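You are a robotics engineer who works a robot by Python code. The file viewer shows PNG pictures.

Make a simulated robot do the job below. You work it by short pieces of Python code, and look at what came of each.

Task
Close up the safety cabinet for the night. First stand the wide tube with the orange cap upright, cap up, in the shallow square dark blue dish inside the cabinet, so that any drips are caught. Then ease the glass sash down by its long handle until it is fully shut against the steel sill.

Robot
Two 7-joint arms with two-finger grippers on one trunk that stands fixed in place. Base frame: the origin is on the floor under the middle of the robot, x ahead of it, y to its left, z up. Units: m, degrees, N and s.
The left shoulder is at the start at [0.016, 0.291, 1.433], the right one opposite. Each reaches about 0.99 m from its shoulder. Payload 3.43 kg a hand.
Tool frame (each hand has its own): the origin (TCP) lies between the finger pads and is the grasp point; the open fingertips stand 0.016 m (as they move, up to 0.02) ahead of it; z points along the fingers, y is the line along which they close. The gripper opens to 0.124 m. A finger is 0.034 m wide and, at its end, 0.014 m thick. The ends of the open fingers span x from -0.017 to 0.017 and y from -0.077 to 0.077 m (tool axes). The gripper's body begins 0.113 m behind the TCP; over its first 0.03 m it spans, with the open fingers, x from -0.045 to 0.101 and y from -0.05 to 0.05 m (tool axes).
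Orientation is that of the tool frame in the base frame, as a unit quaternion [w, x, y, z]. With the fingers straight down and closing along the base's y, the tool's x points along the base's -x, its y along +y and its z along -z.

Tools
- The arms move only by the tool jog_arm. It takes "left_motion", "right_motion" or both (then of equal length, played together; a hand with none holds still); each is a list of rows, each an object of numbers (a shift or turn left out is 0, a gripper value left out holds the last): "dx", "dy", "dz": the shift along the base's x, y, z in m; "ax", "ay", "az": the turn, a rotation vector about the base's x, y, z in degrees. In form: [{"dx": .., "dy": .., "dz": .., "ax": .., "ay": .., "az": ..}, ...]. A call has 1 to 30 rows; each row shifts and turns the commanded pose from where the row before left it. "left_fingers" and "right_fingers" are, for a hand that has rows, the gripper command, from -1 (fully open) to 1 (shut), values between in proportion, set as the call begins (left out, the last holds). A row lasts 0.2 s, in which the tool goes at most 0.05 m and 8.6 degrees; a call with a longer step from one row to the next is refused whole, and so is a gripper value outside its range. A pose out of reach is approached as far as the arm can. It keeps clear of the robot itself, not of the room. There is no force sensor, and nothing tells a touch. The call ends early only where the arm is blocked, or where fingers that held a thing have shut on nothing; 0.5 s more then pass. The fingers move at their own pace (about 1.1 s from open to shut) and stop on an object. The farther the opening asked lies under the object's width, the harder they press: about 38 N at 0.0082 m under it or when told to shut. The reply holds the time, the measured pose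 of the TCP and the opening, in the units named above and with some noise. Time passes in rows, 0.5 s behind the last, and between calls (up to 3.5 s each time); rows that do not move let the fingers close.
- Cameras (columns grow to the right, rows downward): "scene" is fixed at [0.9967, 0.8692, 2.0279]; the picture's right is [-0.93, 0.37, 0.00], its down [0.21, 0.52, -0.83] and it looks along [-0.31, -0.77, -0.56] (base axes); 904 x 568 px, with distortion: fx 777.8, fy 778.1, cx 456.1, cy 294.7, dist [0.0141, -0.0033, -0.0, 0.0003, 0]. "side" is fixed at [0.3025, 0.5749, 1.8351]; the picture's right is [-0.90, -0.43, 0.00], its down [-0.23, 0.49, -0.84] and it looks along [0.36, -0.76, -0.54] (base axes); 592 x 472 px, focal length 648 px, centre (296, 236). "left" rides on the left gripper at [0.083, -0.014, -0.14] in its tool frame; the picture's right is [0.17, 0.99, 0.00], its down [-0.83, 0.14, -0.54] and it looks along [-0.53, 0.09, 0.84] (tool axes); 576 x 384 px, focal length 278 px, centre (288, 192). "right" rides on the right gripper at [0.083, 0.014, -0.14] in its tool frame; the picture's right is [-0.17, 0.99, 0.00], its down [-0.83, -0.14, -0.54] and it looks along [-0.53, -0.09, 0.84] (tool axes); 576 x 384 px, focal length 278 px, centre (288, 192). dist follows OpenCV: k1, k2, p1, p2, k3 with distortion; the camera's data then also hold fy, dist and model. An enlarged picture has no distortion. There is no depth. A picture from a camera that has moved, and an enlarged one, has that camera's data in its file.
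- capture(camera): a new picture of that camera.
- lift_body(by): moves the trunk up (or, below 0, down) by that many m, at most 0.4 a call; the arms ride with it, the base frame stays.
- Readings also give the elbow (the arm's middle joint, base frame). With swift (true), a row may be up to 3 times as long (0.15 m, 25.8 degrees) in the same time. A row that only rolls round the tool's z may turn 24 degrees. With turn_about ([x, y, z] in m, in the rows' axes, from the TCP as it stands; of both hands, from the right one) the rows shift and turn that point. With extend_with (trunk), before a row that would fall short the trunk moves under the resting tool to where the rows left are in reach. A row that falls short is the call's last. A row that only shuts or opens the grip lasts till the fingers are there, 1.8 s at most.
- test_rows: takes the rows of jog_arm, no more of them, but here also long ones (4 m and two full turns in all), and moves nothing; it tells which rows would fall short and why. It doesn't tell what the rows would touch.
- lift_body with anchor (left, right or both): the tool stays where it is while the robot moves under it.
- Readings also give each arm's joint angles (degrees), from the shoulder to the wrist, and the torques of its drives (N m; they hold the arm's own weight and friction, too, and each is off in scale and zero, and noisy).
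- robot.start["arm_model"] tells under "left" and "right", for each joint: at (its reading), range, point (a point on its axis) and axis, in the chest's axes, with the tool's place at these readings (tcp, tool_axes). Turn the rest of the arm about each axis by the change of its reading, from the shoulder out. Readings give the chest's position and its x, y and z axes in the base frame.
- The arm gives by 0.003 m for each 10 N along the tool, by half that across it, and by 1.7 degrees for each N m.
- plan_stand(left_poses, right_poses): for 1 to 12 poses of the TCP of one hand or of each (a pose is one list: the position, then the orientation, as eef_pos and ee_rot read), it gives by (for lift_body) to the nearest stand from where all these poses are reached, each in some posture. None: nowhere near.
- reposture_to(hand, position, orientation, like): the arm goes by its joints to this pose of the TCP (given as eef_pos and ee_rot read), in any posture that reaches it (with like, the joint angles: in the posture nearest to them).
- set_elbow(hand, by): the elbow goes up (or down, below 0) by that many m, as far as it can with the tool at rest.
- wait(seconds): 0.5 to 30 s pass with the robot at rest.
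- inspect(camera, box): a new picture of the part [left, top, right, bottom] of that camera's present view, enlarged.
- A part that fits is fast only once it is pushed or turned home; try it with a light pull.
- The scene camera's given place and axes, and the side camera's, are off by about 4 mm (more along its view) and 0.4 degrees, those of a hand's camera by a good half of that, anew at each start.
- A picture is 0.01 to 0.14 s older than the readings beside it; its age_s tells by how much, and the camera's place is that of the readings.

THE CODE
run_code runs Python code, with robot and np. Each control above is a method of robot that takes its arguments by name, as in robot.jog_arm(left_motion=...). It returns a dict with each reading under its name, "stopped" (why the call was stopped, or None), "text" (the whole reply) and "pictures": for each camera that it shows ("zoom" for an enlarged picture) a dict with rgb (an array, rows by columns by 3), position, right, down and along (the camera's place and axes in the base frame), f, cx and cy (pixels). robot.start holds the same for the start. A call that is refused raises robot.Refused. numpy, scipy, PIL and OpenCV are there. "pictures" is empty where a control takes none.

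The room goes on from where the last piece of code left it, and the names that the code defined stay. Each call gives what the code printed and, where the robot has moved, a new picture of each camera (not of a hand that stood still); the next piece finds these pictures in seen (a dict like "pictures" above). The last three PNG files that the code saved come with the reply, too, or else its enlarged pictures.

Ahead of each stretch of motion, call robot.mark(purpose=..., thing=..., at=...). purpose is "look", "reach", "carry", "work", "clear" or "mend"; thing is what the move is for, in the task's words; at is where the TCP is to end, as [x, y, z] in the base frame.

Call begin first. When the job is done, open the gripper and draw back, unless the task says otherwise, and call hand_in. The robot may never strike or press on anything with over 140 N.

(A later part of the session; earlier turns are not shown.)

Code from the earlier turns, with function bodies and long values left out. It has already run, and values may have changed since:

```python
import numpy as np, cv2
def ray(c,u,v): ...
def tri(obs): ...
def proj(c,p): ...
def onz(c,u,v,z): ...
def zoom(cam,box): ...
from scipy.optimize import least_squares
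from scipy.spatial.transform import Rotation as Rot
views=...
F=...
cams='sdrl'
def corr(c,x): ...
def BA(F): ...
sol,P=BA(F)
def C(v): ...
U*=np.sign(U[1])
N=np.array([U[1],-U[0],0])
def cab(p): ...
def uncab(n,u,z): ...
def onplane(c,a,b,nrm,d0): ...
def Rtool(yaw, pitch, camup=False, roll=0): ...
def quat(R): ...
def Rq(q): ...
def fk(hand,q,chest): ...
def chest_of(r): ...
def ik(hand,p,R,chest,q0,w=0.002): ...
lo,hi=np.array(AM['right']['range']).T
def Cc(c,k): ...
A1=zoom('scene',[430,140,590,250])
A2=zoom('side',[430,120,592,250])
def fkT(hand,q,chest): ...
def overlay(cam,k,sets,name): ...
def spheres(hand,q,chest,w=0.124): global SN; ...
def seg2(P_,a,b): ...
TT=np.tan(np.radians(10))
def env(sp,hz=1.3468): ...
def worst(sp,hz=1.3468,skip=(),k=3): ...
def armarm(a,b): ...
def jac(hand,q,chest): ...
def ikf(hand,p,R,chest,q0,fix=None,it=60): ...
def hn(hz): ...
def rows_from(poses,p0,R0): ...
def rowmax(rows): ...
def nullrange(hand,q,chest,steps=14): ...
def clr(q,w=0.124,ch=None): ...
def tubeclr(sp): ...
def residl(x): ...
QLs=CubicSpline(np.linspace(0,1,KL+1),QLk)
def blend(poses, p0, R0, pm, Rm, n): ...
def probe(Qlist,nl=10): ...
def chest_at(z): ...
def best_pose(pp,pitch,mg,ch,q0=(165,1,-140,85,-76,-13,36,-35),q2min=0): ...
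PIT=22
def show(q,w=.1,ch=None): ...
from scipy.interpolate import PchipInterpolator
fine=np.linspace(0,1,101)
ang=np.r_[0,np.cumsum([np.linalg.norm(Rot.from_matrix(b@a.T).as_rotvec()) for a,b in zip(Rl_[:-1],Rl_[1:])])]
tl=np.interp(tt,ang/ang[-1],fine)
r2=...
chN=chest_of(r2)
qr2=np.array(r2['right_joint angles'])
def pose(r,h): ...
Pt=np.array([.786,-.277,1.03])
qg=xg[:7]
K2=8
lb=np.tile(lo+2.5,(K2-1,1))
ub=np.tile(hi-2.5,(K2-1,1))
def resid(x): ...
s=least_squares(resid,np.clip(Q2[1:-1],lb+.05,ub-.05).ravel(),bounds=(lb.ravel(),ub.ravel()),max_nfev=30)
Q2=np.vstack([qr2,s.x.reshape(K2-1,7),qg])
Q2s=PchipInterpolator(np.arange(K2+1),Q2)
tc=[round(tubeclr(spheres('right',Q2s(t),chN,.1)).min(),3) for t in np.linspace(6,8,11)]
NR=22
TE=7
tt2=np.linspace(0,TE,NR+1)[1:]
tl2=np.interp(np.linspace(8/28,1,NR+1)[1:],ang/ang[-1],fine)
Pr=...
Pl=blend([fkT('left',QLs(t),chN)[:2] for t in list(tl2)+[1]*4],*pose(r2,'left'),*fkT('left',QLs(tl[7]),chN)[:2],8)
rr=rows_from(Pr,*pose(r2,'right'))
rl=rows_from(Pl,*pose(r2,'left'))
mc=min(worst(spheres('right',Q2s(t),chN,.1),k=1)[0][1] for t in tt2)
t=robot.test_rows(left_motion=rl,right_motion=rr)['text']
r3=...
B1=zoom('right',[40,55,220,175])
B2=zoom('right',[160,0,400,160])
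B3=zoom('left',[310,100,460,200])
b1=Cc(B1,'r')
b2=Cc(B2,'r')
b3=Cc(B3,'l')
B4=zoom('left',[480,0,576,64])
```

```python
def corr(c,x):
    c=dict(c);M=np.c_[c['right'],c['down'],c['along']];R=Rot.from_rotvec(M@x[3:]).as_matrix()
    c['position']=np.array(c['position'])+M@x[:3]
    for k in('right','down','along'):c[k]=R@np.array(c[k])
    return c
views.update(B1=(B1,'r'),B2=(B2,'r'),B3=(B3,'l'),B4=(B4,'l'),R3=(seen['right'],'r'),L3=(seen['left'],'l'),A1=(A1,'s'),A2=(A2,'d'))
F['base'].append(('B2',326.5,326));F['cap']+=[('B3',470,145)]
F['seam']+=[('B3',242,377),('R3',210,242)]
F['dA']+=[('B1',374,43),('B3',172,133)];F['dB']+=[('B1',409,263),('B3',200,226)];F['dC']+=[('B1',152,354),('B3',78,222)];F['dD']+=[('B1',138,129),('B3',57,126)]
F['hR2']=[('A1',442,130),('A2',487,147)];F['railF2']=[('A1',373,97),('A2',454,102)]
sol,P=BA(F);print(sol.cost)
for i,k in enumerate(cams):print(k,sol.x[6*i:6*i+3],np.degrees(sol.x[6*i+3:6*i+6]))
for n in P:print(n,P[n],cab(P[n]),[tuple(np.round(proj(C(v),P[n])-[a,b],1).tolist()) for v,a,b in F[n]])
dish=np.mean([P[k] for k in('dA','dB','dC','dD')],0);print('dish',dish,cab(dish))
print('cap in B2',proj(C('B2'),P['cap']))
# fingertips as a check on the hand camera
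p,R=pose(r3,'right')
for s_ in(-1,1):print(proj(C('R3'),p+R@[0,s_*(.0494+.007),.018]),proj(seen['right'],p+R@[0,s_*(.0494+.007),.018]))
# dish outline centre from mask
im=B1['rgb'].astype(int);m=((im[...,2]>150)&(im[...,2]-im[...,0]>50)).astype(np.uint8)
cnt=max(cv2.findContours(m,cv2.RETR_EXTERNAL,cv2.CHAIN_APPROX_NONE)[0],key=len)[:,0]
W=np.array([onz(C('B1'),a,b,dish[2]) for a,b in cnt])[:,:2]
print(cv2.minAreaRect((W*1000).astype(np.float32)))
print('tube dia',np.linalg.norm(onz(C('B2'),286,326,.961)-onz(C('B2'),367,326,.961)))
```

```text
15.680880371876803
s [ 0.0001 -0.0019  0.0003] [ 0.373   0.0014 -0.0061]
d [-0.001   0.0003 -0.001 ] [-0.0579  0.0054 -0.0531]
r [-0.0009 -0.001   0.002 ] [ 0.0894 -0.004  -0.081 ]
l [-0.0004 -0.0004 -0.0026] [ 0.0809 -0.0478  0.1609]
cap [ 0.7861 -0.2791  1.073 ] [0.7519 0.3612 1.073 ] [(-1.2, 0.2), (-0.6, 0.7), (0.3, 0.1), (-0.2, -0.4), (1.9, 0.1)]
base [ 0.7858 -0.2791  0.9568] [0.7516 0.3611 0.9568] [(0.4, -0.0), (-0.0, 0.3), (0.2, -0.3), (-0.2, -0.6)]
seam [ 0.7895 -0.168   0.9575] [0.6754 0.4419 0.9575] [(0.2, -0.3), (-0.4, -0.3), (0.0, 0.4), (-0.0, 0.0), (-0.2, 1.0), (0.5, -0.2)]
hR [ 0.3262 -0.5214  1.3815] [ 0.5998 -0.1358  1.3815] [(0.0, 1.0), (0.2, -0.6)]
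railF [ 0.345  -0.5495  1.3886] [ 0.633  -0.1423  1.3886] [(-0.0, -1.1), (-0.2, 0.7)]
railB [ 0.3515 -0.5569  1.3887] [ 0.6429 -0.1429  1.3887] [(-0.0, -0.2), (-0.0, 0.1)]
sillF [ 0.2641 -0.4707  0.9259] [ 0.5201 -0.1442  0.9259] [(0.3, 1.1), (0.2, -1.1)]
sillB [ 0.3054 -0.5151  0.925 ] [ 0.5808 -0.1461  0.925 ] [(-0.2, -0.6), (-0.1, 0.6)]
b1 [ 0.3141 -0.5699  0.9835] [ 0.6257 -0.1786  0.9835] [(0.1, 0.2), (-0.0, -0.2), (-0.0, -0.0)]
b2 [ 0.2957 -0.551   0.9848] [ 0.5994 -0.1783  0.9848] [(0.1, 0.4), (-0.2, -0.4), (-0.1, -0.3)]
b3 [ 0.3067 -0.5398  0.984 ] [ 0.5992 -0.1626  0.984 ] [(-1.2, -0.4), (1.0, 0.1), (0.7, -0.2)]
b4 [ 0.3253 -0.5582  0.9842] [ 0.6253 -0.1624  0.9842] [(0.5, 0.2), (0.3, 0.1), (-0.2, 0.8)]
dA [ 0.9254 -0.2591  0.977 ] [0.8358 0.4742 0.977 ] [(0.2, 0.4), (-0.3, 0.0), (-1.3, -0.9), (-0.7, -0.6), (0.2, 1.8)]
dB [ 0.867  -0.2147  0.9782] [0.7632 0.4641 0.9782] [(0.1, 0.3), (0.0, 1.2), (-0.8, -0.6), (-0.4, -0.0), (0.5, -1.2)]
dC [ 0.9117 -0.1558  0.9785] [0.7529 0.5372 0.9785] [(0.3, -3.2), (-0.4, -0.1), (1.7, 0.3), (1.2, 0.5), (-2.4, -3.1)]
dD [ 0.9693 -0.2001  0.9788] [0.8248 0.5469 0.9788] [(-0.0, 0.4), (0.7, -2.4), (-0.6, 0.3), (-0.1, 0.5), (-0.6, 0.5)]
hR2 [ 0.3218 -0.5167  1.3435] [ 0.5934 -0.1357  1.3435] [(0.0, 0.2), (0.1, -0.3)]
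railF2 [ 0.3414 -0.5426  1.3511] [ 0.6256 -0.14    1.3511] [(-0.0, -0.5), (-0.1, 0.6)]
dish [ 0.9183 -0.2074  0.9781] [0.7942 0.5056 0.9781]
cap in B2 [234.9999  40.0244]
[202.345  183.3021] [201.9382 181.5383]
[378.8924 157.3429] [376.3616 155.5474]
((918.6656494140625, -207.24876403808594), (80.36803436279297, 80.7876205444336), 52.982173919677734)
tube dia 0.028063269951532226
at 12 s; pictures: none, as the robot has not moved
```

```python
chN=chest_of(r3)
Pt=np.array([.7859,-.2791,1.028]);Pd=np.array([.9185,-.2073,1.028])
YG=-38.0;Rg=Rtool(YG,PIT,True)
from scipy.spatial.transform import Slerp
def line(p0,R0,p1,R1,fs):
    sl_=Slerp([0,1],Rot.from_matrix([R0,R1]));return [(p0+(p1-p0)*f,sl_(f).as_matrix()) for f in fs]
def follow(hand,poses,q,ch,w=.1,hz=1.3435,verbose=True):
    out=[]
    for p,R in poses:
        q,e=ikf(hand,p,R,ch,q);nr=[x for x in nullrange(hand,q,ch,8) if x[1]>-2.5] or [q]
        q=min(nr,key=lambda x:abs(x[1]+1)) if hand=='right' else q
        ws=min([worst(spheres(hand,x,ch,w),hz,skip=('finger',),k=1)[0] for x in nr],key=lambda t:t[1])
        if verbose:print(cab(p),np.round(q),round(e,4),'q2 range',round(min(x[1] for x in nr),1),round(max(x[1] for x in nr),1),worst(spheres(hand,q,ch,w),hz,k=2),'worst',ws)
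        out.append(q)
    return out
app=line(*pose(r3,'right'),Pt,Rg,[.2,.42,.62,.8,.93,1])
def carry_path(Pa,Pb,ya,yb):
    fs=[0,0.02,.08,.2,.36,.54,.71,.85,.95,1,1];hs=[.006,.017,.028,.036,.04,.04,.04,.038,.033,.025,.015]
    fy=[0,.03,.12,.26,.42,.6,.76,.88,.96,1,1]
    return [(Pa+(Pb-Pa)*f+[0,0,h],Rtool(ya+(yb-ya)*g,PIT,True)) for f,h,g in zip(fs,hs,fy)]
YD=-22
car=carry_path(Pt,Pd,YG,YD)
follow('right',app+car,np.array(r3['right_joint angles']),chN)
rr=rows_from(app+car+[(Pd,Rtool(YD,PIT,True))],*pose(r3,'right'));print(rowmax(rr))
t=robot.test_rows(right_motion=rr)['text'];print(t)
if 'fall short' not in t:
    robot.mark(purpose='reach',thing='wide tube with the orange cap',at=[float(v) for v in Pt])
    r4=robot.jog_arm(right_motion=rr[:len(app)]);print(r4['text'])
```

```text
[0.703  0.3653 1.0185] [ 168.   -1. -135.   89.  -78.   -1.   34.] 0.0 q2 range -2.1 1.2 [('elbow/handle', 0.015), ('finger/top', 0.035)] worst ('elbow/handle', 0.011)
[0.7164 0.3642 1.0211] [ 167.   -1. -135.   90.  -79.   -7.   34.] 0.0 q2 range -2.4 1.1 [('elbow/handle', 0.012), ('elbow/glass', 0.033)] worst ('elbow/handle', 0.01)
[0.7286 0.3631 1.0235] [ 167.   -1. -137.   92.  -79.  -11.   35.] 0.0 q2 range -1.8 1.9 [('elbow/handle', 0.012), ('elbow/glass', 0.033)] worst ('elbow/handle', 0.01)
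[0.7396 0.3622 1.0256] [ 167.   -1. -139.   93.  -78.  -15.   35.] 0.0 q2 range -2.1 1.8 [('elbow/handle', 0.012), ('elbow/glass', 0.032)] worst ('elbow/handle', 0.009)
[0.7475 0.3615 1.0272] [ 166.   -1. -140.   94.  -78.  -18.   36.] 0.0 q2 range -2.3 1.7 [('elbow/handle', 0.012), ('elbow/glass', 0.031)] worst ('elbow/handle', 0.009)
[0.7517 0.3611 1.028 ] [ 166.   -1. -141.   94.  -78.  -20.   36.] 0.0 q2 range -2.4 1.7 [('elbow/handle', 0.012), ('elbow/glass', 0.031)] worst ('elbow/handle', 0.009)
[0.7517 0.3611 1.034 ] [ 167.   -1. -141.   94.  -78.  -19.   35.] 0.0 q2 range -2.2 1.9 [('elbow/handle', 0.011), ('elbow/glass', 0.031)] worst ('elbow/handle', 0.008)
[0.7526 0.364  1.045 ] [ 168.   -1. -141.   94.  -77.  -19.   34.] 0.0 q2 range -1.8 3.1 [('elbow/handle', 0.009), ('elbow/glass', 0.032)] worst ('elbow/handle', 0.005)
[0.7551 0.3727 1.056 ] [ 170.   -1. -142.   93.  -74.  -18.   31.] 0.0 q2 range -1.3 4.5 [('elbow/handle', 0.012), ('elbow/glass', 0.039)] worst ('elbow/handle', 0.002)
[0.7602 0.3901 1.064 ] [ 170.   -1. -142.   90.  -72.  -18.   27.] 0.0 q2 range -1.1 6.2 [('elbow/handle', 0.011), ('elbow/glass', 0.038)] worst ('elbow/handle', 0.001)
[0.767  0.4132 1.068 ] [ 169.   -1. -142.   87.  -68.  -19.   23.] 0.0 q2 range -2.3 6.0 [('elbow/handle', 0.011), ('elbow/glass', 0.036)] worst ('elbow/handle', 0.003)
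[0.7747 0.4393 1.068 ] [ 166.   -1. -141.   82.  -65.  -20.   17.] 0.0 q2 range -1.6 5.5 [('elbow/handle', 0.009), ('elbow/glass', 0.028)] worst ('elbow/handle', 0.007)
[0.7819 0.4639 1.068 ] [ 165.   -1. -141.   78.  -61.  -20.   12.] 0.0 q2 range -2.2 5.6 [('elbow/handle', 0.013), ('elbow/glass', 0.028)] worst ('elbow/handle', 0.012)
[0.7878 0.4841 1.066 ] [ 163.   -1. -140.   74.  -59.  -20.    7.] 0.0 q2 range -1.9 4.7 [('elbow/handle', 0.019), ('elbow/glass', 0.027)] worst ('elbow/handle', 0.019)
[0.7921 0.4986 1.061 ] [ 161.   -1. -139.   70.  -58.  -21.    4.] 0.0 q2 range -1.7 4.6 [('elbow/handle', 0.027), ('elbow/glass', 0.028)] worst ('elbow/handle', 0.025)
[0.7942 0.5058 1.053 ] [ 159.   -1. -139.   69.  -56.  -21.    3.] 0.0 q2 range -2.1 4.9 [('elbow/glass', 0.032), ('elbow/handle', 0.032)] worst ('elbow/handle', 0.031)
[0.7942 0.5058 1.043 ] [ 159.   -1. -139.   69.  -56.  -22.    3.] 0.0 q2 range -2.2 4.9 [('elbow/glass', 0.033), ('elbow/handle', 0.036)] worst ('elbow/glass', 0.033)
(np.float64(0.0271), np.float64(4.77))
every row is in reach
time: 13.5
left_eef_pos: [0.775, 0.1459, 1.2718]
left_ee_rot: [0.215, 0.766, -0.319, 0.515]
left_gripper_width: 0.0
left_joint angles: [169.5, 41.3, -107.3, 89.5, -30.6, 15.6, -63.3]
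left_joint torques: [27.96, -4.54, 10.49, -5.62, 1.46, -0.49, -0.08]
left_elbow: [0.3467, 0.5228, 1.3119]
right_eef_pos: [0.7852, -0.2761, 1.0279]
right_ee_rot: [0.179, 0.783, -0.268, 0.533]
right_gripper_width: 0.0988
right_joint angles: [166.3, -1.4, -141.2, 94.5, -77.8, -20.3, 36.5]
right_joint torques: [23.87, 3.98, 3.8, -6.48, -1.57, -0.69, 0.18]
right_elbow: [0.4292, -0.2641, 1.332]
right joints allow a turn about the tool's z of: [130.0, -30.0]
trunk travel left (down, up): [-0.259, 0.332]
chest position: [0.0952, 0.0009, 1.1224]
chest axes: [[0.7931, 0.0001, -0.6091], [0.0, 1.0, 0.0001], [0.6091, -0.0001, 0.7931]]
at 13 s; pictures: scene, right, side
```

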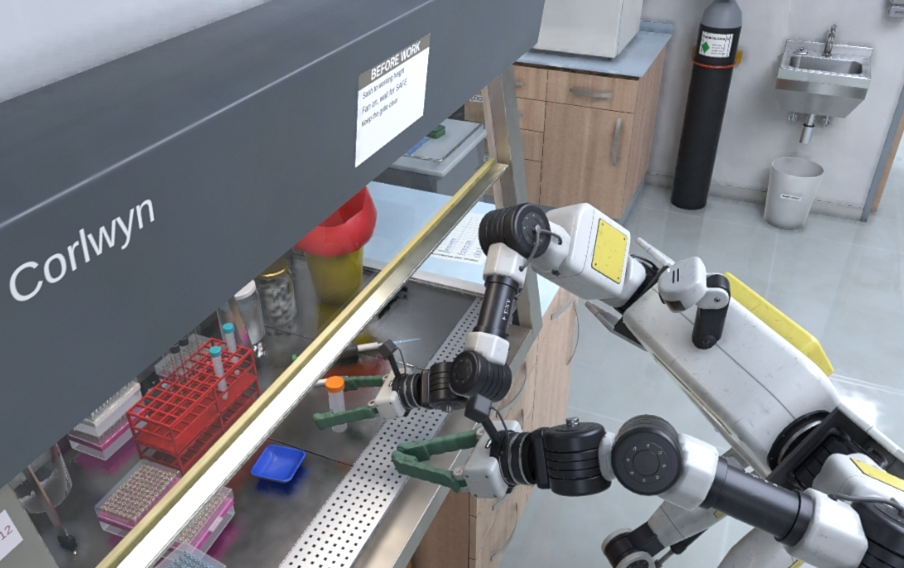

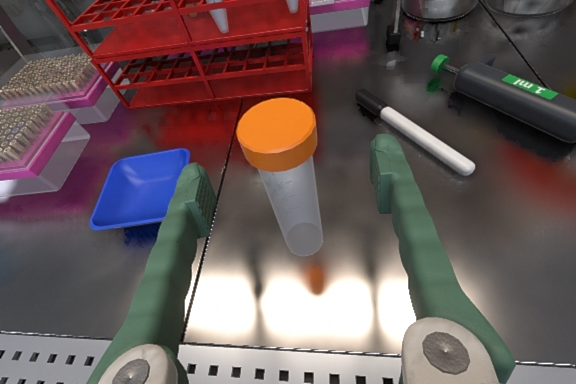

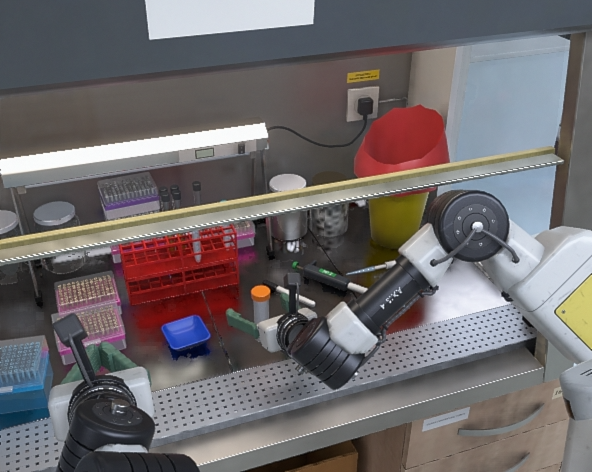

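```python
c=robot.capture(camera='right');print(c['text'][:400])
c4=Cc(c['pictures']['right'],'r');print(c['pictures']['right']['position'],seen['right']['position'])
def toolpose_from_cam(c):
    M=np.c_[c['right'],c['down'],c['along']];c0=r4['pictures']['right'] if 'right' in r4['pictures'] else CAM0
    return M
CAM0=seen['right'];p4,R4=pose(r4,'right')
M0=np.c_[CAM0['right'],CAM0['down'],CAM0['along']];camR=R4.T@M0;camp=R4.T@(CAM0['position']-p4);print(camp)
def tool_of(c):
    M=np.c_[c['right'],c['down'],c['along']];R=M@camR.T;return c['position']-R@camp,R
pn,Rn=tool_of(c['pictures']['right']);print('tcp now',pn)
G=zoom('right',[160,90,420,265]);g=Cc(G,'r')
print('pred cap',proj(g,P['cap']),'base',proj(g,P['base']),'tube in tool',Rn.T@(Pt-pn))
def carry_path(Pa,Pb,yaws):
    fs=[0,0.03,.1,.22,.38,.55,.71,.85,.95,1,1];hs=[.005,.013,.022,.031,.037,.038,.038,.036,.031,.023,.014]
    return [(Pa+(Pb-Pa)*f+[0,0,h],Rtool(y,PIT,True)) for f,h,y in zip(fs,hs,yaws)]
YD=-25
car=carry_path(Pt,Pd,[-38,-38,-37.5,-36.5,-35,-32.5,-30,-27.5,-26,-25,-25])
follow('right',car,np.array(r4['right_joint angles']),chN,.03)
print(robot.test_rows(right_motion=rows_from(car+[(Pd,Rtool(YD,PIT,True))],Pt,Rg))['text'])
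```

```text
taken
[ 0.6979 -0.2284  1.1566] [ 0.6979 -0.2284  1.1566]
[ 0.0835  0.0147 -0.1388]
tcp now [ 0.7852 -0.2761  1.0279]
pred cap [258.7801  75.8558] base [321.7966 325.4556] tube in tool [0.001  0.0019 0.0022]
[0.7517 0.3611 1.033 ] [ 167.   -1. -141.   94.  -78.  -19.   35.] 0.0 q2 range -2.3 1.8 [('elbow/handle', 0.011), ('elbow/glass', 0.032)] worst ('elbow/handle', 0.008)
[0.753  0.3655 1.041 ] [ 167.   -1. -141.   93.  -78.  -19.   34.] 0.0 q2 range -2.3 2.6 [('elbow/handle', 0.012), ('elbow/glass', 0.033)] worst ('elbow/handle', 0.008)
[0.756  0.3756 1.05  ] [ 167.   -1. -139.   90.  -78.  -19.   31.] 0.0 q2 range -1.5 2.3 [('elbow/handle', 0.01), ('elbow/glass', 0.029)] worst ('elbow/handle', 0.008)
[0.7611 0.393  1.059 ] [ 166.   -1. -139.   86.  -76.  -19.   27.] 0.0 q2 range -2.1 3.2 [('elbow/handle', 0.013), ('elbow/glass', 0.032)] worst ('elbow/handle', 0.011)
[0.7679 0.4161 1.065 ] [ 165.   -1. -137.   81.  -75.  -20.   21.] 0.0 q2 range -2.2 3.6 [('elbow/handle', 0.017), ('elbow/glass', 0.031)] worst ('elbow/handle', 0.016)
[0.7751 0.4407 1.066 ] [ 163.   -1. -136.   76.  -72.  -21.   16.] 0.0 q2 range -1.9 4.1 [('elbow/handle', 0.022), ('elbow/glass', 0.03)] worst ('elbow/handle', 0.021)
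[0.7819 0.4639 1.066 ] [ 161.   -1. -134.   72.  -69.  -22.   10.] 0.0 q2 range -1.7 4.0 [('elbow/handle', 0.029), ('elbow/glass', 0.032)] worst ('elbow/handle', 0.028)
[0.7878 0.4841 1.064 ] [ 159.   -1. -135.   69.  -65.  -22.    6.] 0.0 q2 range -2.2 4.1 [('elbow/glass', 0.035), ('elbow/handle', 0.035)] worst ('elbow/handle', 0.033)
[0.7921 0.4986 1.059 ] [ 157.   -1. -134.   66.  -64.  -23.    2.] 0.0 q2 range -2.0 3.5 [('elbow/glass', 0.04), ('elbow/handle', 0.044)] worst ('elbow/handle', 0.039)
[0.7942 0.5058 1.051 ] [ 156.   -1. -132.   64.  -63.  -25.   -0.] 0.0 q2 range -2.2 3.9 [('elbow/glass', 0.044), ('elbow/handle', 0.047)] worst ('elbow/handle', 0.042)
[0.7942 0.5058 1.042 ] [ 155.   -1. -132.   65.  -62.  -26.    0.] 0.0 q2 range -2.2 4.5 [('elbow/glass', 0.047), ('elbow/handle', 0.049)] worst ('elbow/handle', 0.044)
every row is in reach
at 13 s; pictures: scene, side, 087_zoom.png
```

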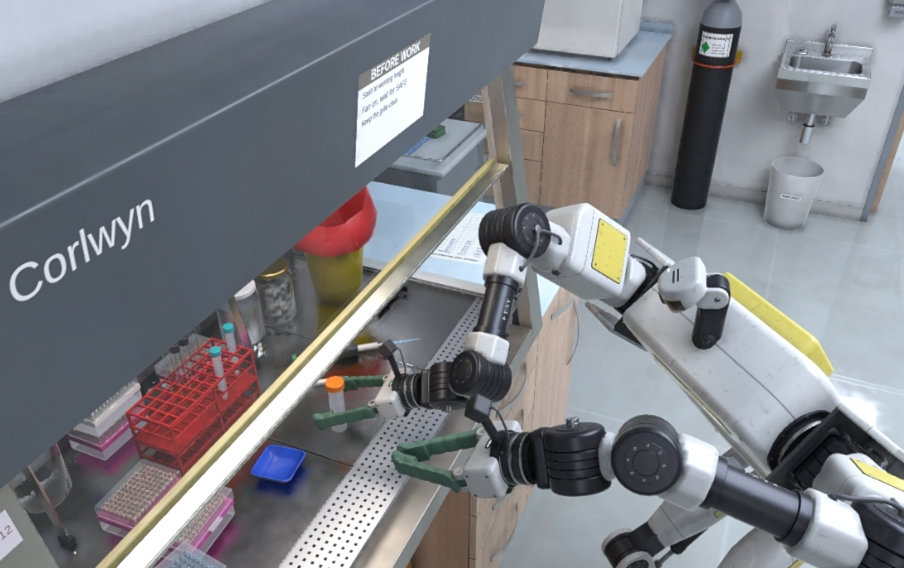

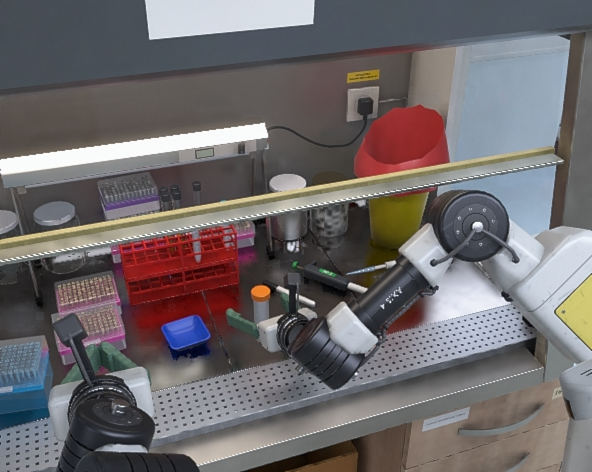

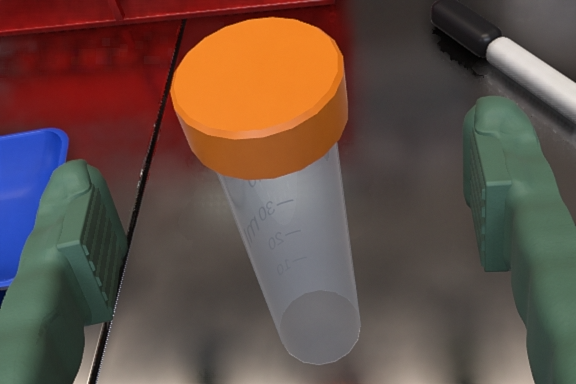

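```python
r5=robot.jog_arm(right_motion=[dict(dx=0.0005,dy=-0.0022)]+[dict(dx=0)]*3,right_fingers=0.66);print(r5['text'])
G2=zoom('right',[160,90,420,265])
```

```text
time: 14.8
left_eef_pos: [0.7749, 0.1461, 1.2719]
left_ee_rot: [0.215, 0.766, -0.319, 0.515]
left_gripper_width: 0.0
left_joint angles: [169.6, 41.3, -107.3, 89.5, -30.6, 15.6, -63.3]
left_joint torques: [27.66, -4.54, 10.65, -5.3, 1.51, -0.53, -0.06]
left_elbow: [0.3467, 0.5228, 1.3119]
right_eef_pos: [0.7851, -0.2809, 1.0276]
right_ee_rot: [0.18, 0.783, -0.269, 0.531]
right_gripper_width: 0.0231
right_joint angles: [166.3, -1.1, -141.2, 94.5, -77.8, -20.4, 36.3]
right_joint torques: [23.19, 4.17, 3.34, -5.87, -1.4, -0.8, 0.16]
right_elbow: [0.4277, -0.2617, 1.3299]
right joints allow a turn about the tool's z of: [130.0, -30.0]
trunk travel left (down, up): [-0.259, 0.332]
chest position: [0.0951, 0.001, 1.1224]
chest axes: [[0.7932, 0.0, -0.609], [0.0, 1.0, 0.0], [0.609, 0.0, 0.7932]]
at 15 s; pictures: scene, right, side, 091_zoom.png
```

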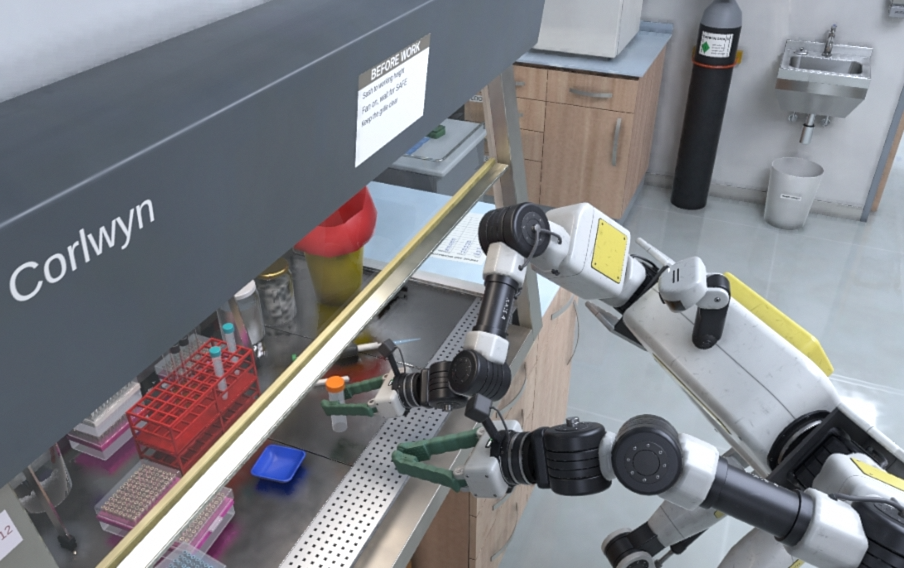

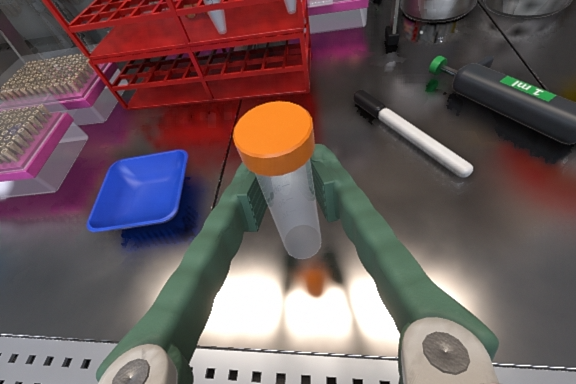

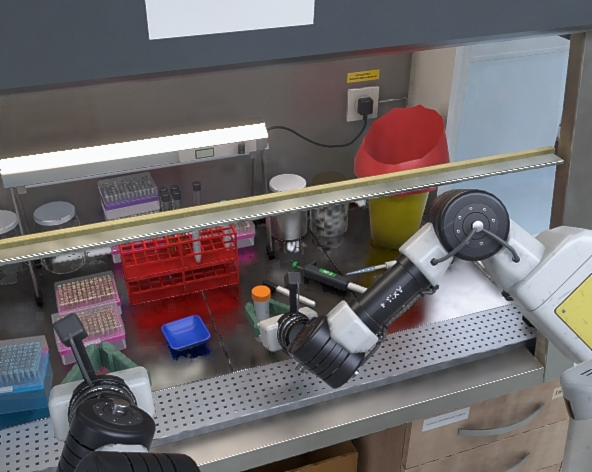

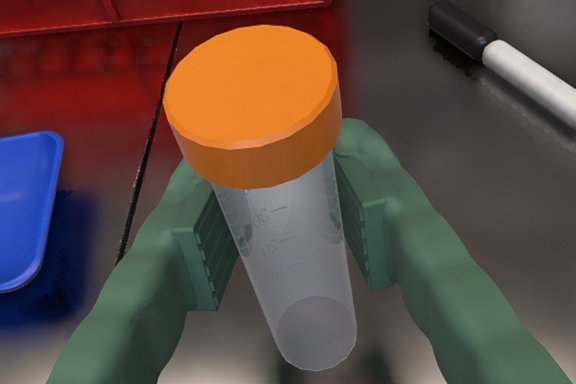

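```python
p5,R5=pose(r5,'right');g2=Cc(G2,'r')
tb=onz(g2,316,333,P['base'][2]);tc_=onz(g2,251,85,P['cap'][2]);print(tb,tc_)
base_t=R5.T@(tb-p5);cap_t=R5.T@(tc_-p5)
Rd=Rot.from_euler('z',YD-YG,degrees=True).as_matrix()@R5
Pd2=np.array([.9185,-.2073,P['base'][2]])-Rd@base_t;print(Pd2)
car=carry_path(p5,Pd2,[-38,-38,-37.5,-36.5,-35,-32.5,-30,-27.5,-26,-25,-25])
rr=rows_from(car,p5,Rg)
t=robot.test_rows(right_motion=rr)['text'];print(t)
if 'fall short' not in t:
    robot.mark(purpose='carry',thing='wide tube with the orange cap, to the dark blue dish',at=[float(v) for v in Pd2+[0,0,.002]])
    r6=robot.jog_arm(right_motion=rr);print(r6['text'])
    G3=zoom('right',[160,90,460,340]);G4=zoom('left',[290,80,425,180]);G5=zoom('scene',[200,385,360,500])
```

```text
[ 0.7854 -0.2798  0.9568] [ 0.7862 -0.2803  1.073 ]
[ 0.9185 -0.2084  1.0276]
every row is in reach
time: 17.4
left_eef_pos: [0.775, 0.1458, 1.2721]
left_ee_rot: [0.216, 0.766, -0.319, 0.515]
left_gripper_width: 0.0
left_joint angles: [169.8, 41.2, -107.2, 89.3, -30.8, 15.7, -63.2]
left_joint torques: [27.02, -4.5, 10.6, -5.19, 1.5, -0.48, -0.08]
left_elbow: [0.3468, 0.5207, 1.3057]
right_eef_pos: [0.9187, -0.207, 1.0428]
right_ee_rot: [0.119, 0.808, -0.179, 0.548]
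right_gripper_width: 0.0231
right_joint angles: [151.5, 3.1, -122.5, 64.0, -65.8, -33.3, -5.6]
right_joint torques: [27.47, 2.39, 6.03, -5.22, 0.01, -0.91, 0.15]
right_elbow: [0.4716, -0.2848, 1.2493]
right joints allow a turn about the tool's z of: [360.0, -50.0]
trunk travel left (down, up): [-0.259, 0.332]
chest position: [0.0954, -0.0002, 1.1208]
chest axes: [[0.7923, 0.0001, -0.6101], [0.0, 1.0, 0.0001], [0.6101, -0.0001, 0.7923]]
at 17 s; pictures: scene, right, side, 095_zoom.png, 096_zoom.png, 097_zoom.png
```

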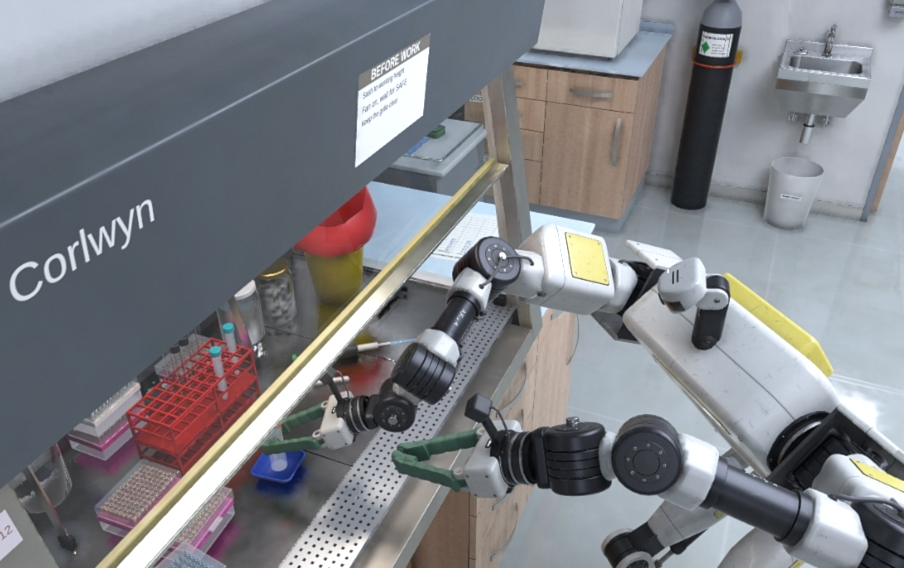

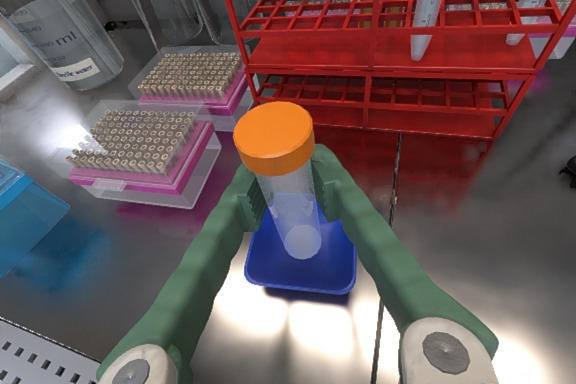

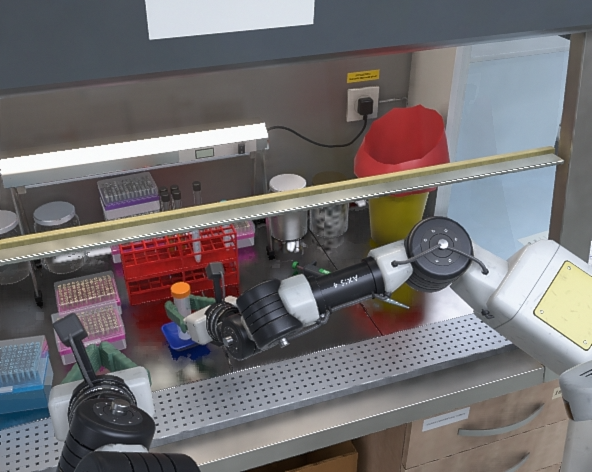

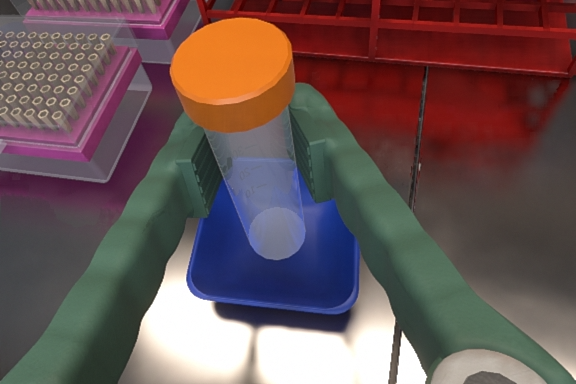

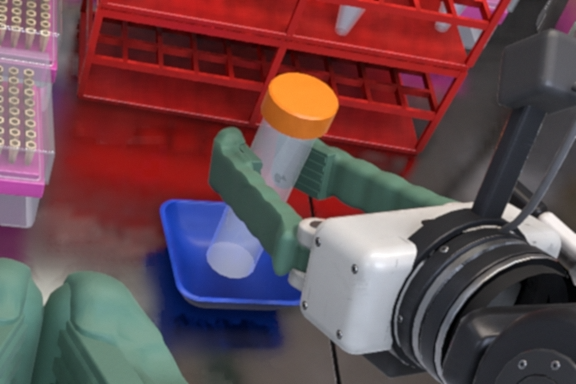

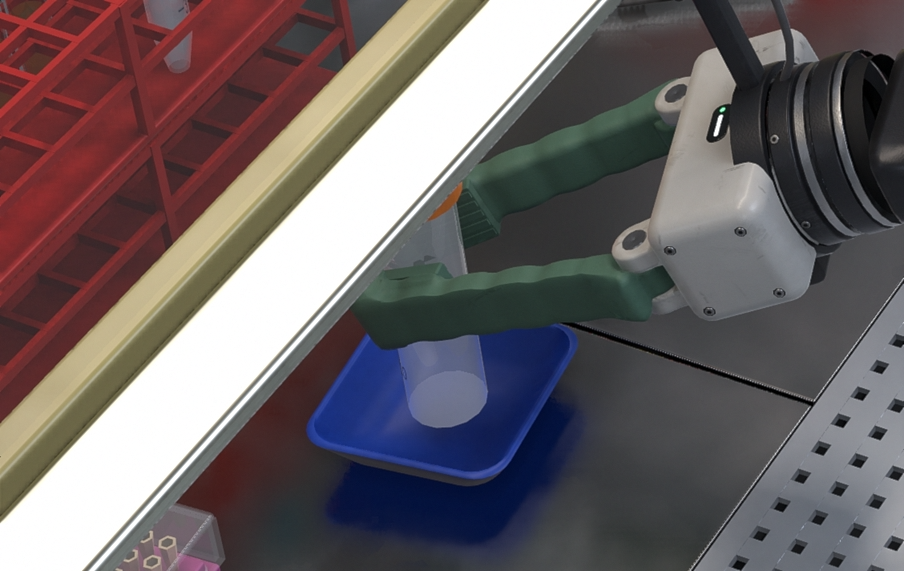

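```python
g3,g4,g5=Cc(G3,'r'),Cc(G4,'l'),Cc(G5,'s')
print('base',tri([(g3,277,233),(g4,230,260),(g5,447.5,399)]),'cap',tri([(g3,231,59),(g4,303,97)]))
r7=robot.jog_arm(right_motion=[dict(dz=-.005),dict(dz=-.004),dict(dz=-.003),dict(dz=-.0015),dict(dz=-.001)]);print(r7['text'])
G3b=zoom('right',[160,90,460,340]);G4b=zoom('left',[290,80,425,180]);G5b=zoom('scene',[200,385,360,500])
```

```text
base (array([ 0.918 , -0.2063,  0.9702]), [0.0002, 0.0007, 0.0007]) cap (array([ 0.9186, -0.2065,  1.0863]), [0.0006, 0.0006])
time: 18.7
left_eef_pos: [0.7739, 0.1472, 1.2715]
left_ee_rot: [0.215, 0.766, -0.319, 0.515]
left_gripper_width: 0.0
left_joint angles: [169.7, 41.3, -107.2, 89.4, -30.8, 15.7, -63.3]
left_joint torques: [26.97, -4.65, 10.24, -5.32, 1.5, -0.52, -0.07]
left_elbow: [0.3468, 0.5207, 1.3057]
right_eef_pos: [0.9197, -0.2065, 1.0321]
right_ee_rot: [0.119, 0.807, -0.179, 0.551]
right_gripper_width: 0.0231
right_joint angles: [150.3, 3.0, -122.8, 63.8, -65.4, -34.3, -5.2]
right_joint torques: [22.61, 1.08, 5.07, -3.33, 0.03, 0.46, 0.22]
right_elbow: [0.4751, -0.2834, 1.2404]
right joints allow a turn about the tool's z of: [360.0, -50.0]
trunk travel left (down, up): [-0.259, 0.332]
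chest position: [0.0933, 0.0003, 1.1203]
chest axes: [[0.7928, 0.0, -0.6095], [0.0, 1.0, 0.0], [0.6095, 0.0, 0.7928]]
at 19 s; pictures: scene, right, side, 100_zoom.png, 101_zoom.png, 102_zoom.png
```

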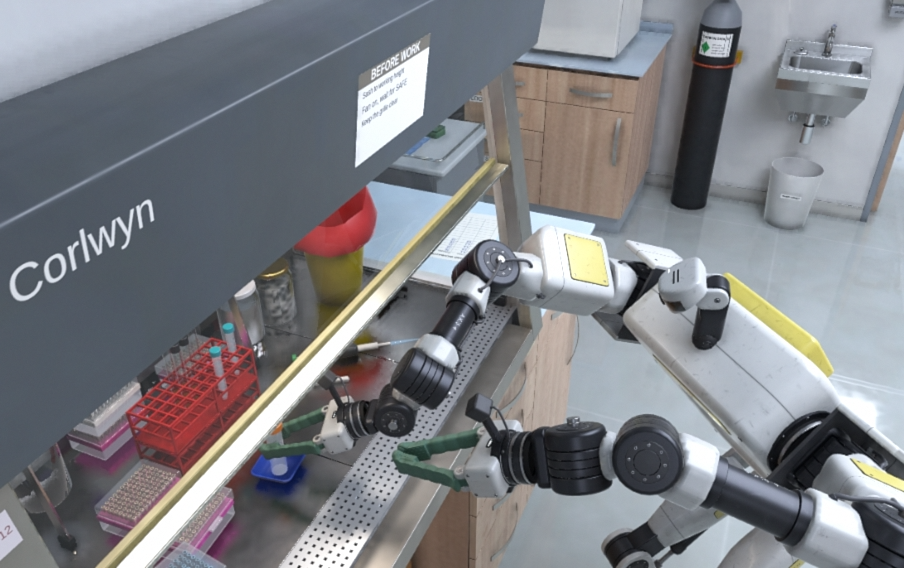

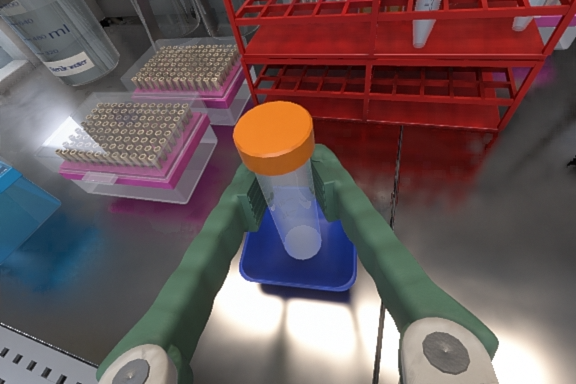

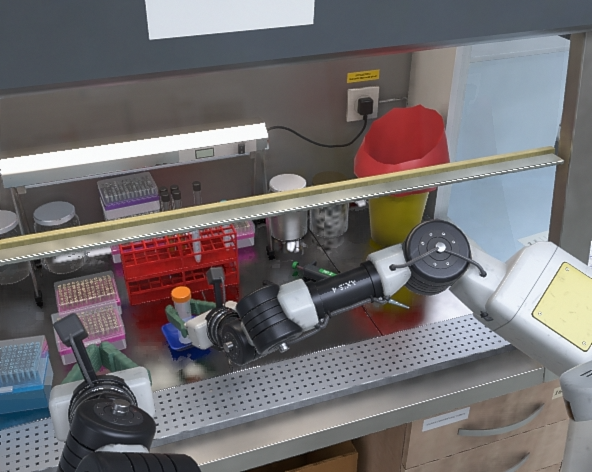

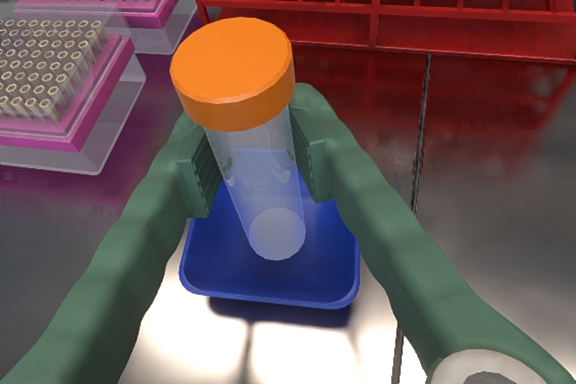

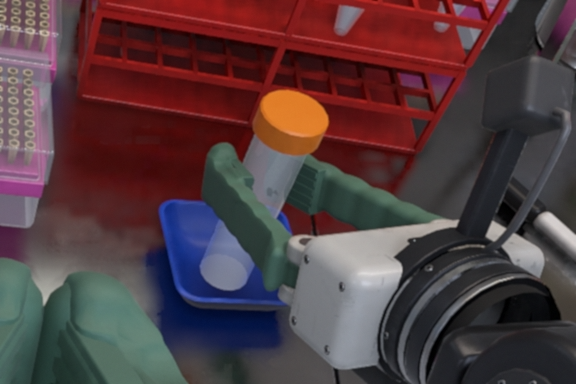

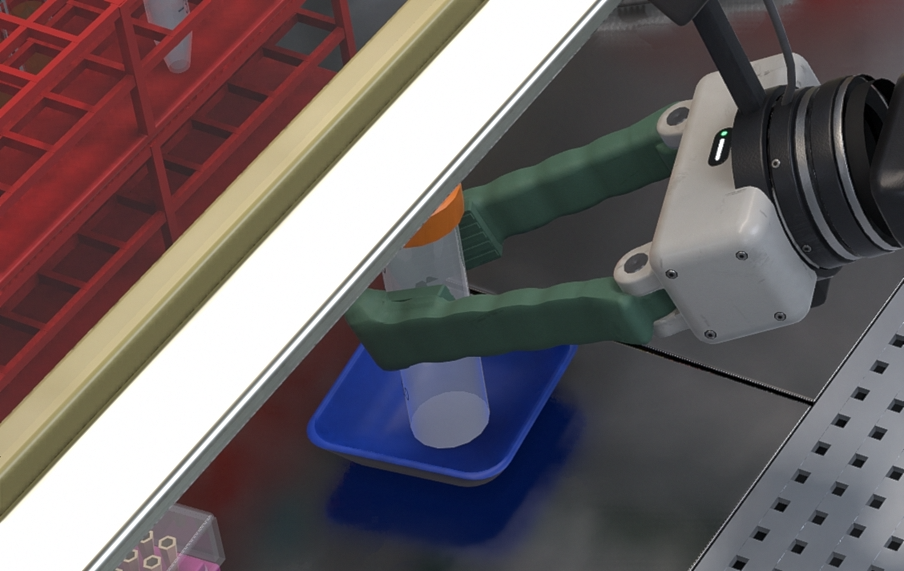

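```python
zt=.9572
pts=np.array([onz(C('Zs4'),378,212,zt),onz(C('Zs4'),117,568,zt),onz(C('Zs'),604,449,zt),onz(C('Zs'),519,568,zt),onz(C('Zd'),160,471,zt),onz(C('Zd4'),220,65,zt),onz(C('Zr4'),161,268,zt),onz(C('Zl5'),247,106,zt),onz(C('L3'),54,156,zt)])
print([tuple(np.round(cab(p)[:2],4).tolist()) for p in pts])
ps=np.array([cab(onplane(C(v),a,b,U,-0.145)) for v,a,b in [('Zs4',686,394),('Zs4',648,0),('Zs2',582,570),('Zs2',514,0),('Zd4',366,366),('Zd4',410,0),('Zd2',462,470),('Zd2',505,0)]]);print('post tilt',np.degrees(np.arctan(np.polyfit(ps[:,2],ps[:,0],1)[0])))
ps=np.array([cab(onplane(C(v),a,b,U,-0.145)) for v,a,b in [('Zs4',617,374),('Zs4',572,0),('Zs2',503,570),('Zs2',429,0),('Zd4',321,315),('Zd4',356,0),('Zd2',377,470),('Zd2',428,0)]]);print('post tilt',np.degrees(np.arctan(np.polyfit(ps[:,2],ps[:,0],1)[0])))
print('rail bottom',cab(onplane(C('B4'),300,80,N,.621)),'handle underside front',cab(onplane(C('B4'),300,57,N,.594)),'top',cab(onplane(C('B4'),440,22,N,.594)))
chN=chest_of(r6);qr7=np.array(r7['right_joint angles']);ql7=np.array(r7['left_joint angles'])
def hn(hz):return 0.5925+(hz-1.3435)*TT
UL=.53;TIP=np.array([-.017,0,.017])
def lpose(hz,pit=22,u=None,dn=.016):
    R=Rtool(-45.2,pit,True);c=uncab(hn(hz)+dn,UL if u is None else u,hz-.002);return c-R@TIP,R
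q=ql7;SL=[spheres('left',ql7,chN,0.0)]
for hz in(1.37,1.34,1.25,1.15,1.05,.94):
    q,e=ikf('left',*lpose(hz),chN,q);nr=nullrange('left',q,chN);print(hz,np.round(q),round(e,4),'q2',round(min(x[1] for x in nr)),round(max(x[1] for x in nr)),worst(spheres('left',q,chN,0),hz,skip=('finger',),k=2));SL.append(spheres('left',q,chN,0.0))
```

```text
[(0.6762, -0.1788), (0.6754, 0.095), (0.6754, 0.4419), (0.6741, 0.5295), (0.6755, 0.5263), (0.6765, -0.1774), (0.6782, -0.1749), (0.6789, 1.0564), (0.6709, 1.0583)]
post tilt 9.26990269870267
post tilt 9.500311092663484
rail bottom [0.621  0.4605 1.3268] handle underside front [0.594  0.4829 1.3364] top [0.594  0.4694 1.3428]
1.37 [170.   8. -96.  53. -44.  20. -63.] 0.0 q2 5 8 [('body/housing', 0.035), ('body/handle', 0.095)]
1.34 [168.  12. -94.  61. -43.  15. -62.] 0.0 q2 9 12 [('body/housing', 0.06), ('body/handle', 0.095)]
1.25 [161.  20. -94.  80. -39.   3. -60.] 0.0 q2 17 20 [('body/handle', 0.095), ('body/glass', 0.118)]
1.15 [154.  26. -96.  93. -33.  -8. -61.] 0.0 q2 21 26 [('body/handle', 0.095), ('body/glass', 0.118)]
1.05 [ 145.   30. -100.  102.  -25.  -17.  -66.] 0.0 q2 23 31 [('body/handle', 0.095), ('body/glass', 0.118)]
0.94 [ 135.   33. -105.  106.  -13.  -24.  -76.] 0.0 q2 24 34 [('body/sill', 0.09), ('body/handle', 0.095)]
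at 19 s; pictures: none, as the robot has not moved
```

```python
TT=np.tan(np.radians(9.5))
TB=np.array([.9195,-.206])
def tubeclr(sp):
    d=np.hypot(np.hypot(sp[:,0]-TB[0],sp[:,1]-TB[1]),np.maximum(sp[:,2]-1.07,0));return d-sp[:,3]-.018
def sweep(sp):
    return seg2(np.c_[sp[:,:3]@N,sp[:,2]],(hn(1.3435),1.3435),(hn(.94),.94))*np.sign(hn(sp[:,2])-sp[:,:3]@N)-sp[:,3]
SLall=np.vstack(SL);K3=7;WO=.085
p7,R7=pose(r7,'right')
def resid(x):
    Q=np.vstack([qr7,x.reshape(K3,7)]);out=[(np.diff(Q,axis=0)*[.03,.04,.02,.03,.01,.015,.015]).ravel(),(np.diff(Q,2,axis=0)*[.05,.05,.04,.08,.04,.08,.08]).ravel()]
    ps=[fkT('right',q,chN) for q in Q]
    out.append(np.diff([p[0] for p in ps],2,axis=0).ravel()*25);out.append(np.diff([p[0] for p in ps],axis=0).ravel()*8)
    for k in range(1,K3+1):
        c,sp=clr(Q[k],w=WO);need=np.full(len(c),0.04);need[4:7]=.028;need[-8:]=0.038
        out+= [np.maximum(need-c,0)*150]
        b=SL[0] if k<K3 else SLall
        d=(np.linalg.norm(sp[:,None,:3]-b[None,:,:3],axis=2)-sp[:,None,3]-b[None,:,3]).min(1)
        out.append(np.maximum(.06-d,0)*150)
    need=np.full(len(c),.07);need[:9]=.025;need[-8:]=.06
    out.append(np.maximum(need-sweep(sp),0)*200)
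    loc=ps[1][1].T@(np.r_[TB,ps[1][0][2]]-ps[1][0]);out.append([loc[1]*200,ps[1][1][2,1]*10])
    return np.concatenate(out)
lb=np.tile(lo+3,(K3,1));ub=np.tile(hi-3,(K3,1));lb[:,1]=.8
res_=[]
for qe in([165,1,-110,100,-80,10,30],[160,1,-100,105,-60,-40,20]):
    x0=np.clip(np.linspace(qr7,qe,K3+1)[1:],lb+.1,ub-.1)
    s=least_squares(resid,x0.ravel(),bounds=(lb.ravel(),ub.ravel()),max_nfev=30);res_.append(s)
    Q3=np.vstack([qr7,s.x.reshape(K3,7)]);print(s.cost)
    for q in Q3:show(q,WO)
    sp=spheres('right',Q3[-1],chN,WO);print(dict(zip(SN,np.round(sweep(sp),3).tolist())),sweep(sp).min(),[round(armarm(sp,b),3) for b in SL],[round(armarm(spheres('right',q,chN,WO),SL[0]),3) for q in Q3])
```

```text
1.5977878580386866
[ 150.    3. -123.   64.  -65.  -34.   -5.] [0.7956 0.5065 1.0311] yaw -25 pitch 21 ytilt -0 [('finger/top', 0.05), ('elbow/handle', 0.05)] 0.01
[ 153.    4. -118.   69.  -72.  -29.   -3.] [0.7555 0.493  1.0279] yaw -24 pitch 29 ytilt 0 [('elbow/handle', 0.037), ('elbow/glass', 0.044)] 0.026
[ 155.    5. -114.   75.  -75.  -24.   -1.] [0.704  0.4908 1.0252] yaw -20 pitch 35 ytilt -0 [('elbow/handle', 0.029), ('elbow/glass', 0.037)] 0.055
[ 157.    5. -110.   81.  -77.  -18.    1.] [0.6435 0.4891 1.0225] yaw -16 pitch 41 ytilt -0 [('elbow/handle', 0.028), ('elbow/glass', 0.036)] 0.103
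[ 159.    4. -107.   88.  -79.  -12.    4.] [0.5769 0.4795 1.0184] yaw -11 pitch 46 ytilt 0 [('elbow/handle', 0.027), ('elbow/glass', 0.035)] 0.163
[ 161.    3. -104.   96.  -80.   -6.    8.] [0.5077 0.4566 1.0094] yaw -7 pitch 52 ytilt 1 [('elbow/handle', 0.028), ('elbow/glass', 0.035)] 0.232
[ 163.    3. -100.  105.  -81.    1.   12.] [0.4389 0.4204 0.9992] yaw -2 pitch 58 ytilt 1 [('elbow/handle', 0.028), ('elbow/glass', 0.039)] 0.305
[167.   1. -97. 115. -79.   8.  18.] [0.3705 0.3756 0.9902] yaw -0 pitch 63 ytilt 3 [('elbow/handle', 0.035), ('elbow/glass', 0.056)] 0.38
{'upper': 0.079, 'elbow': 0.076, 'fore': 0.228, 'w5': 0.256, 'w6': 0.242, 'w7': 0.207, 'body': 0.159, 'finger': 0.154} 0.024518302136449212 [0.222, 0.171, 0.163, 0.132, 0.073, 0.06, 0.06] [0.196, 0.188, 0.184, 0.18, 0.179, 0.176, 0.195, 0.222]
1.804879602802966
[ 150.    3. -123.   64.  -65.  -34.   -5.] [0.7956 0.5065 1.0311] yaw -25 pitch 21 ytilt -0 [('finger/top', 0.05), ('elbow/handle', 0.05)] 0.01
[ 152.    5. -118.   71.  -71.  -34.   -2.] [0.759  0.494  1.0261] yaw -23 pitch 25 ytilt 0 [('elbow/handle', 0.038), ('elbow/glass', 0.045)] 0.024
[ 153.    6. -114.   79.  -74.  -33.    0.] [0.7093 0.4957 1.022 ] yaw -19 pitch 28 ytilt -0 [('elbow/handle', 0.03), ('elbow/glass', 0.038)] 0.046
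[ 154.    6. -111.   86.  -77.  -31.    3.] [0.6491 0.4988 1.019 ] yaw -13 pitch 31 ytilt 0 [('elbow/handle', 0.027), ('elbow/glass', 0.036)] 0.091
[ 156.    5. -107.   94.  -80.  -27.    5.] [0.5811 0.492  1.0173] yaw -8 pitch 35 ytilt 2 [('elbow/handle', 0.028), ('elbow/glass', 0.037)] 0.152
[ 159.    4. -104.  103.  -81.  -21.    7.] [0.5092 0.4727 1.0111] yaw -1 pitch 41 ytilt 2 [('elbow/handle', 0.028), ('elbow/glass', 0.037)] 0.221
[ 162.    3. -100.  112.  -80.  -13.   10.] [0.437  0.4376 1.0034] yaw 5 pitch 47 ytilt 3 [('elbow/handle', 0.028), ('elbow/glass', 0.037)] 0.294
[167.   1. -97. 121. -78.  -5.  13.] [0.3638 0.3928 0.9957] yaw 10 pitch 52 ytilt 5 [('elbow/handle', 0.035), ('elbow/glass', 0.056)] 0.372
{'upper': 0.079, 'elbow': 0.076, 'fore': 0.234, 'w5': 0.265, 'w6': 0.252, 'w7': 0.216, 'body': 0.19, 'finger': 0.159} 0.02480518722040436 [0.221, 0.172, 0.188, 0.154, 0.093, 0.06, 0.059] [0.196, 0.193, 0.19, 0.19, 0.181, 0.18, 0.199, 0.221]
at 19 s; pictures: none, as the robot has not moved
```

```python
Q3=np.vstack([qr7,res_[0].x.reshape(K3,7)]);Q3s=PchipInterpolator(np.arange(K3+1),Q3)
ts=np.r_[.2,.5,.85,np.linspace(1.25,6.6,14),6.87,7]
Pr=[fkT('right',Q3s(t),chN)[:2] for t in ts]
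pc=p7+[0,0,-.0035];Rc=pose(r6,'right')[1]
Pr=blend(Pr,pc,Rc,*fkT('right',qr7,chN)[:2],4)
wc=[]
for t in ts:
    nr=[x for x in nullrange('right',Q3s(t),chN) if x[1]>-3]
    wc.append(min(worst(spheres('right',x,chN,WO),k=1)[0][1] for x in nr))
print(wc,[round(float(tubeclr(spheres('right',Q3s(t),chN,.09)).min()),3) for t in ts[:6]])
rr=[dict(dx=0,dy=0,dz=0,ax=0,ay=0,az=0)]+rows_from(Pr,pc,Rc);print(rowmax(rr))
t=robot.test_rows(right_motion=rr)['text'];print(t)
if 'fall short' not in t and min(wc)>.015:
    robot.mark(purpose='clear',thing='wide tube with the orange cap',at=[float(v) for v in Pr[-1][0]])
    r8=robot.jog_arm(right_motion=rr,right_fingers=-0.45);print(r8['text'])
    H1=zoom('left',[290,80,425,180]);H2=zoom('side',[125,265,250,365])
```

```text
[0.046, 0.043, 0.037, 0.031, 0.027, 0.024, 0.022, 0.021, 0.02, 0.02, 0.021, 0.021, 0.022, 0.022, 0.023, 0.024, 0.029, 0.033, 0.035] [0.012, 0.014, 0.023, 0.033, 0.044, 0.058]
(np.float64(0.0339), np.float64(3.33))
every row is in reach
time: 23.7
left_eef_pos: [0.7758, 0.1457, 1.2704]
left_ee_rot: [0.215, 0.766, -0.319, 0.515]
left_gripper_width: 0.0
left_joint angles: [169.6, 41.3, -107.2, 89.4, -30.7, 15.6, -63.3]
left_joint torques: [27.94, -4.75, 10.51, -5.07, 1.41, -0.55, -0.06]
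left_elbow: [0.3456, 0.5231, 1.3128]
right_eef_pos: [0.5258, 0.0012, 0.9892]
right_ee_rot: [0.013, 0.97, 0.049, 0.238]
right_gripper_width: 0.0898
right_joint angles: [168.5, 0.7, -98.9, 115.3, -76.4, 8.5, 18.6]
right_joint torques: [17.23, 5.88, 7.07, -4.89, -0.62, -0.33, 0.17]
right_elbow: [0.4071, -0.2675, 1.3587]
right joints allow a turn about the tool's z of: [150.0, -190.0]
trunk travel left (down, up): [-0.259, 0.332]
chest position: [0.0954, 0.0002, 1.1212]
chest axes: [[0.7928, 0.0, -0.6095], [0.0, 1.0, 0.0001], [0.6095, -0.0001, 0.7928]]
at 24 s; pictures: scene, right, side, 106_zoom.png, 107_zoom.png
```

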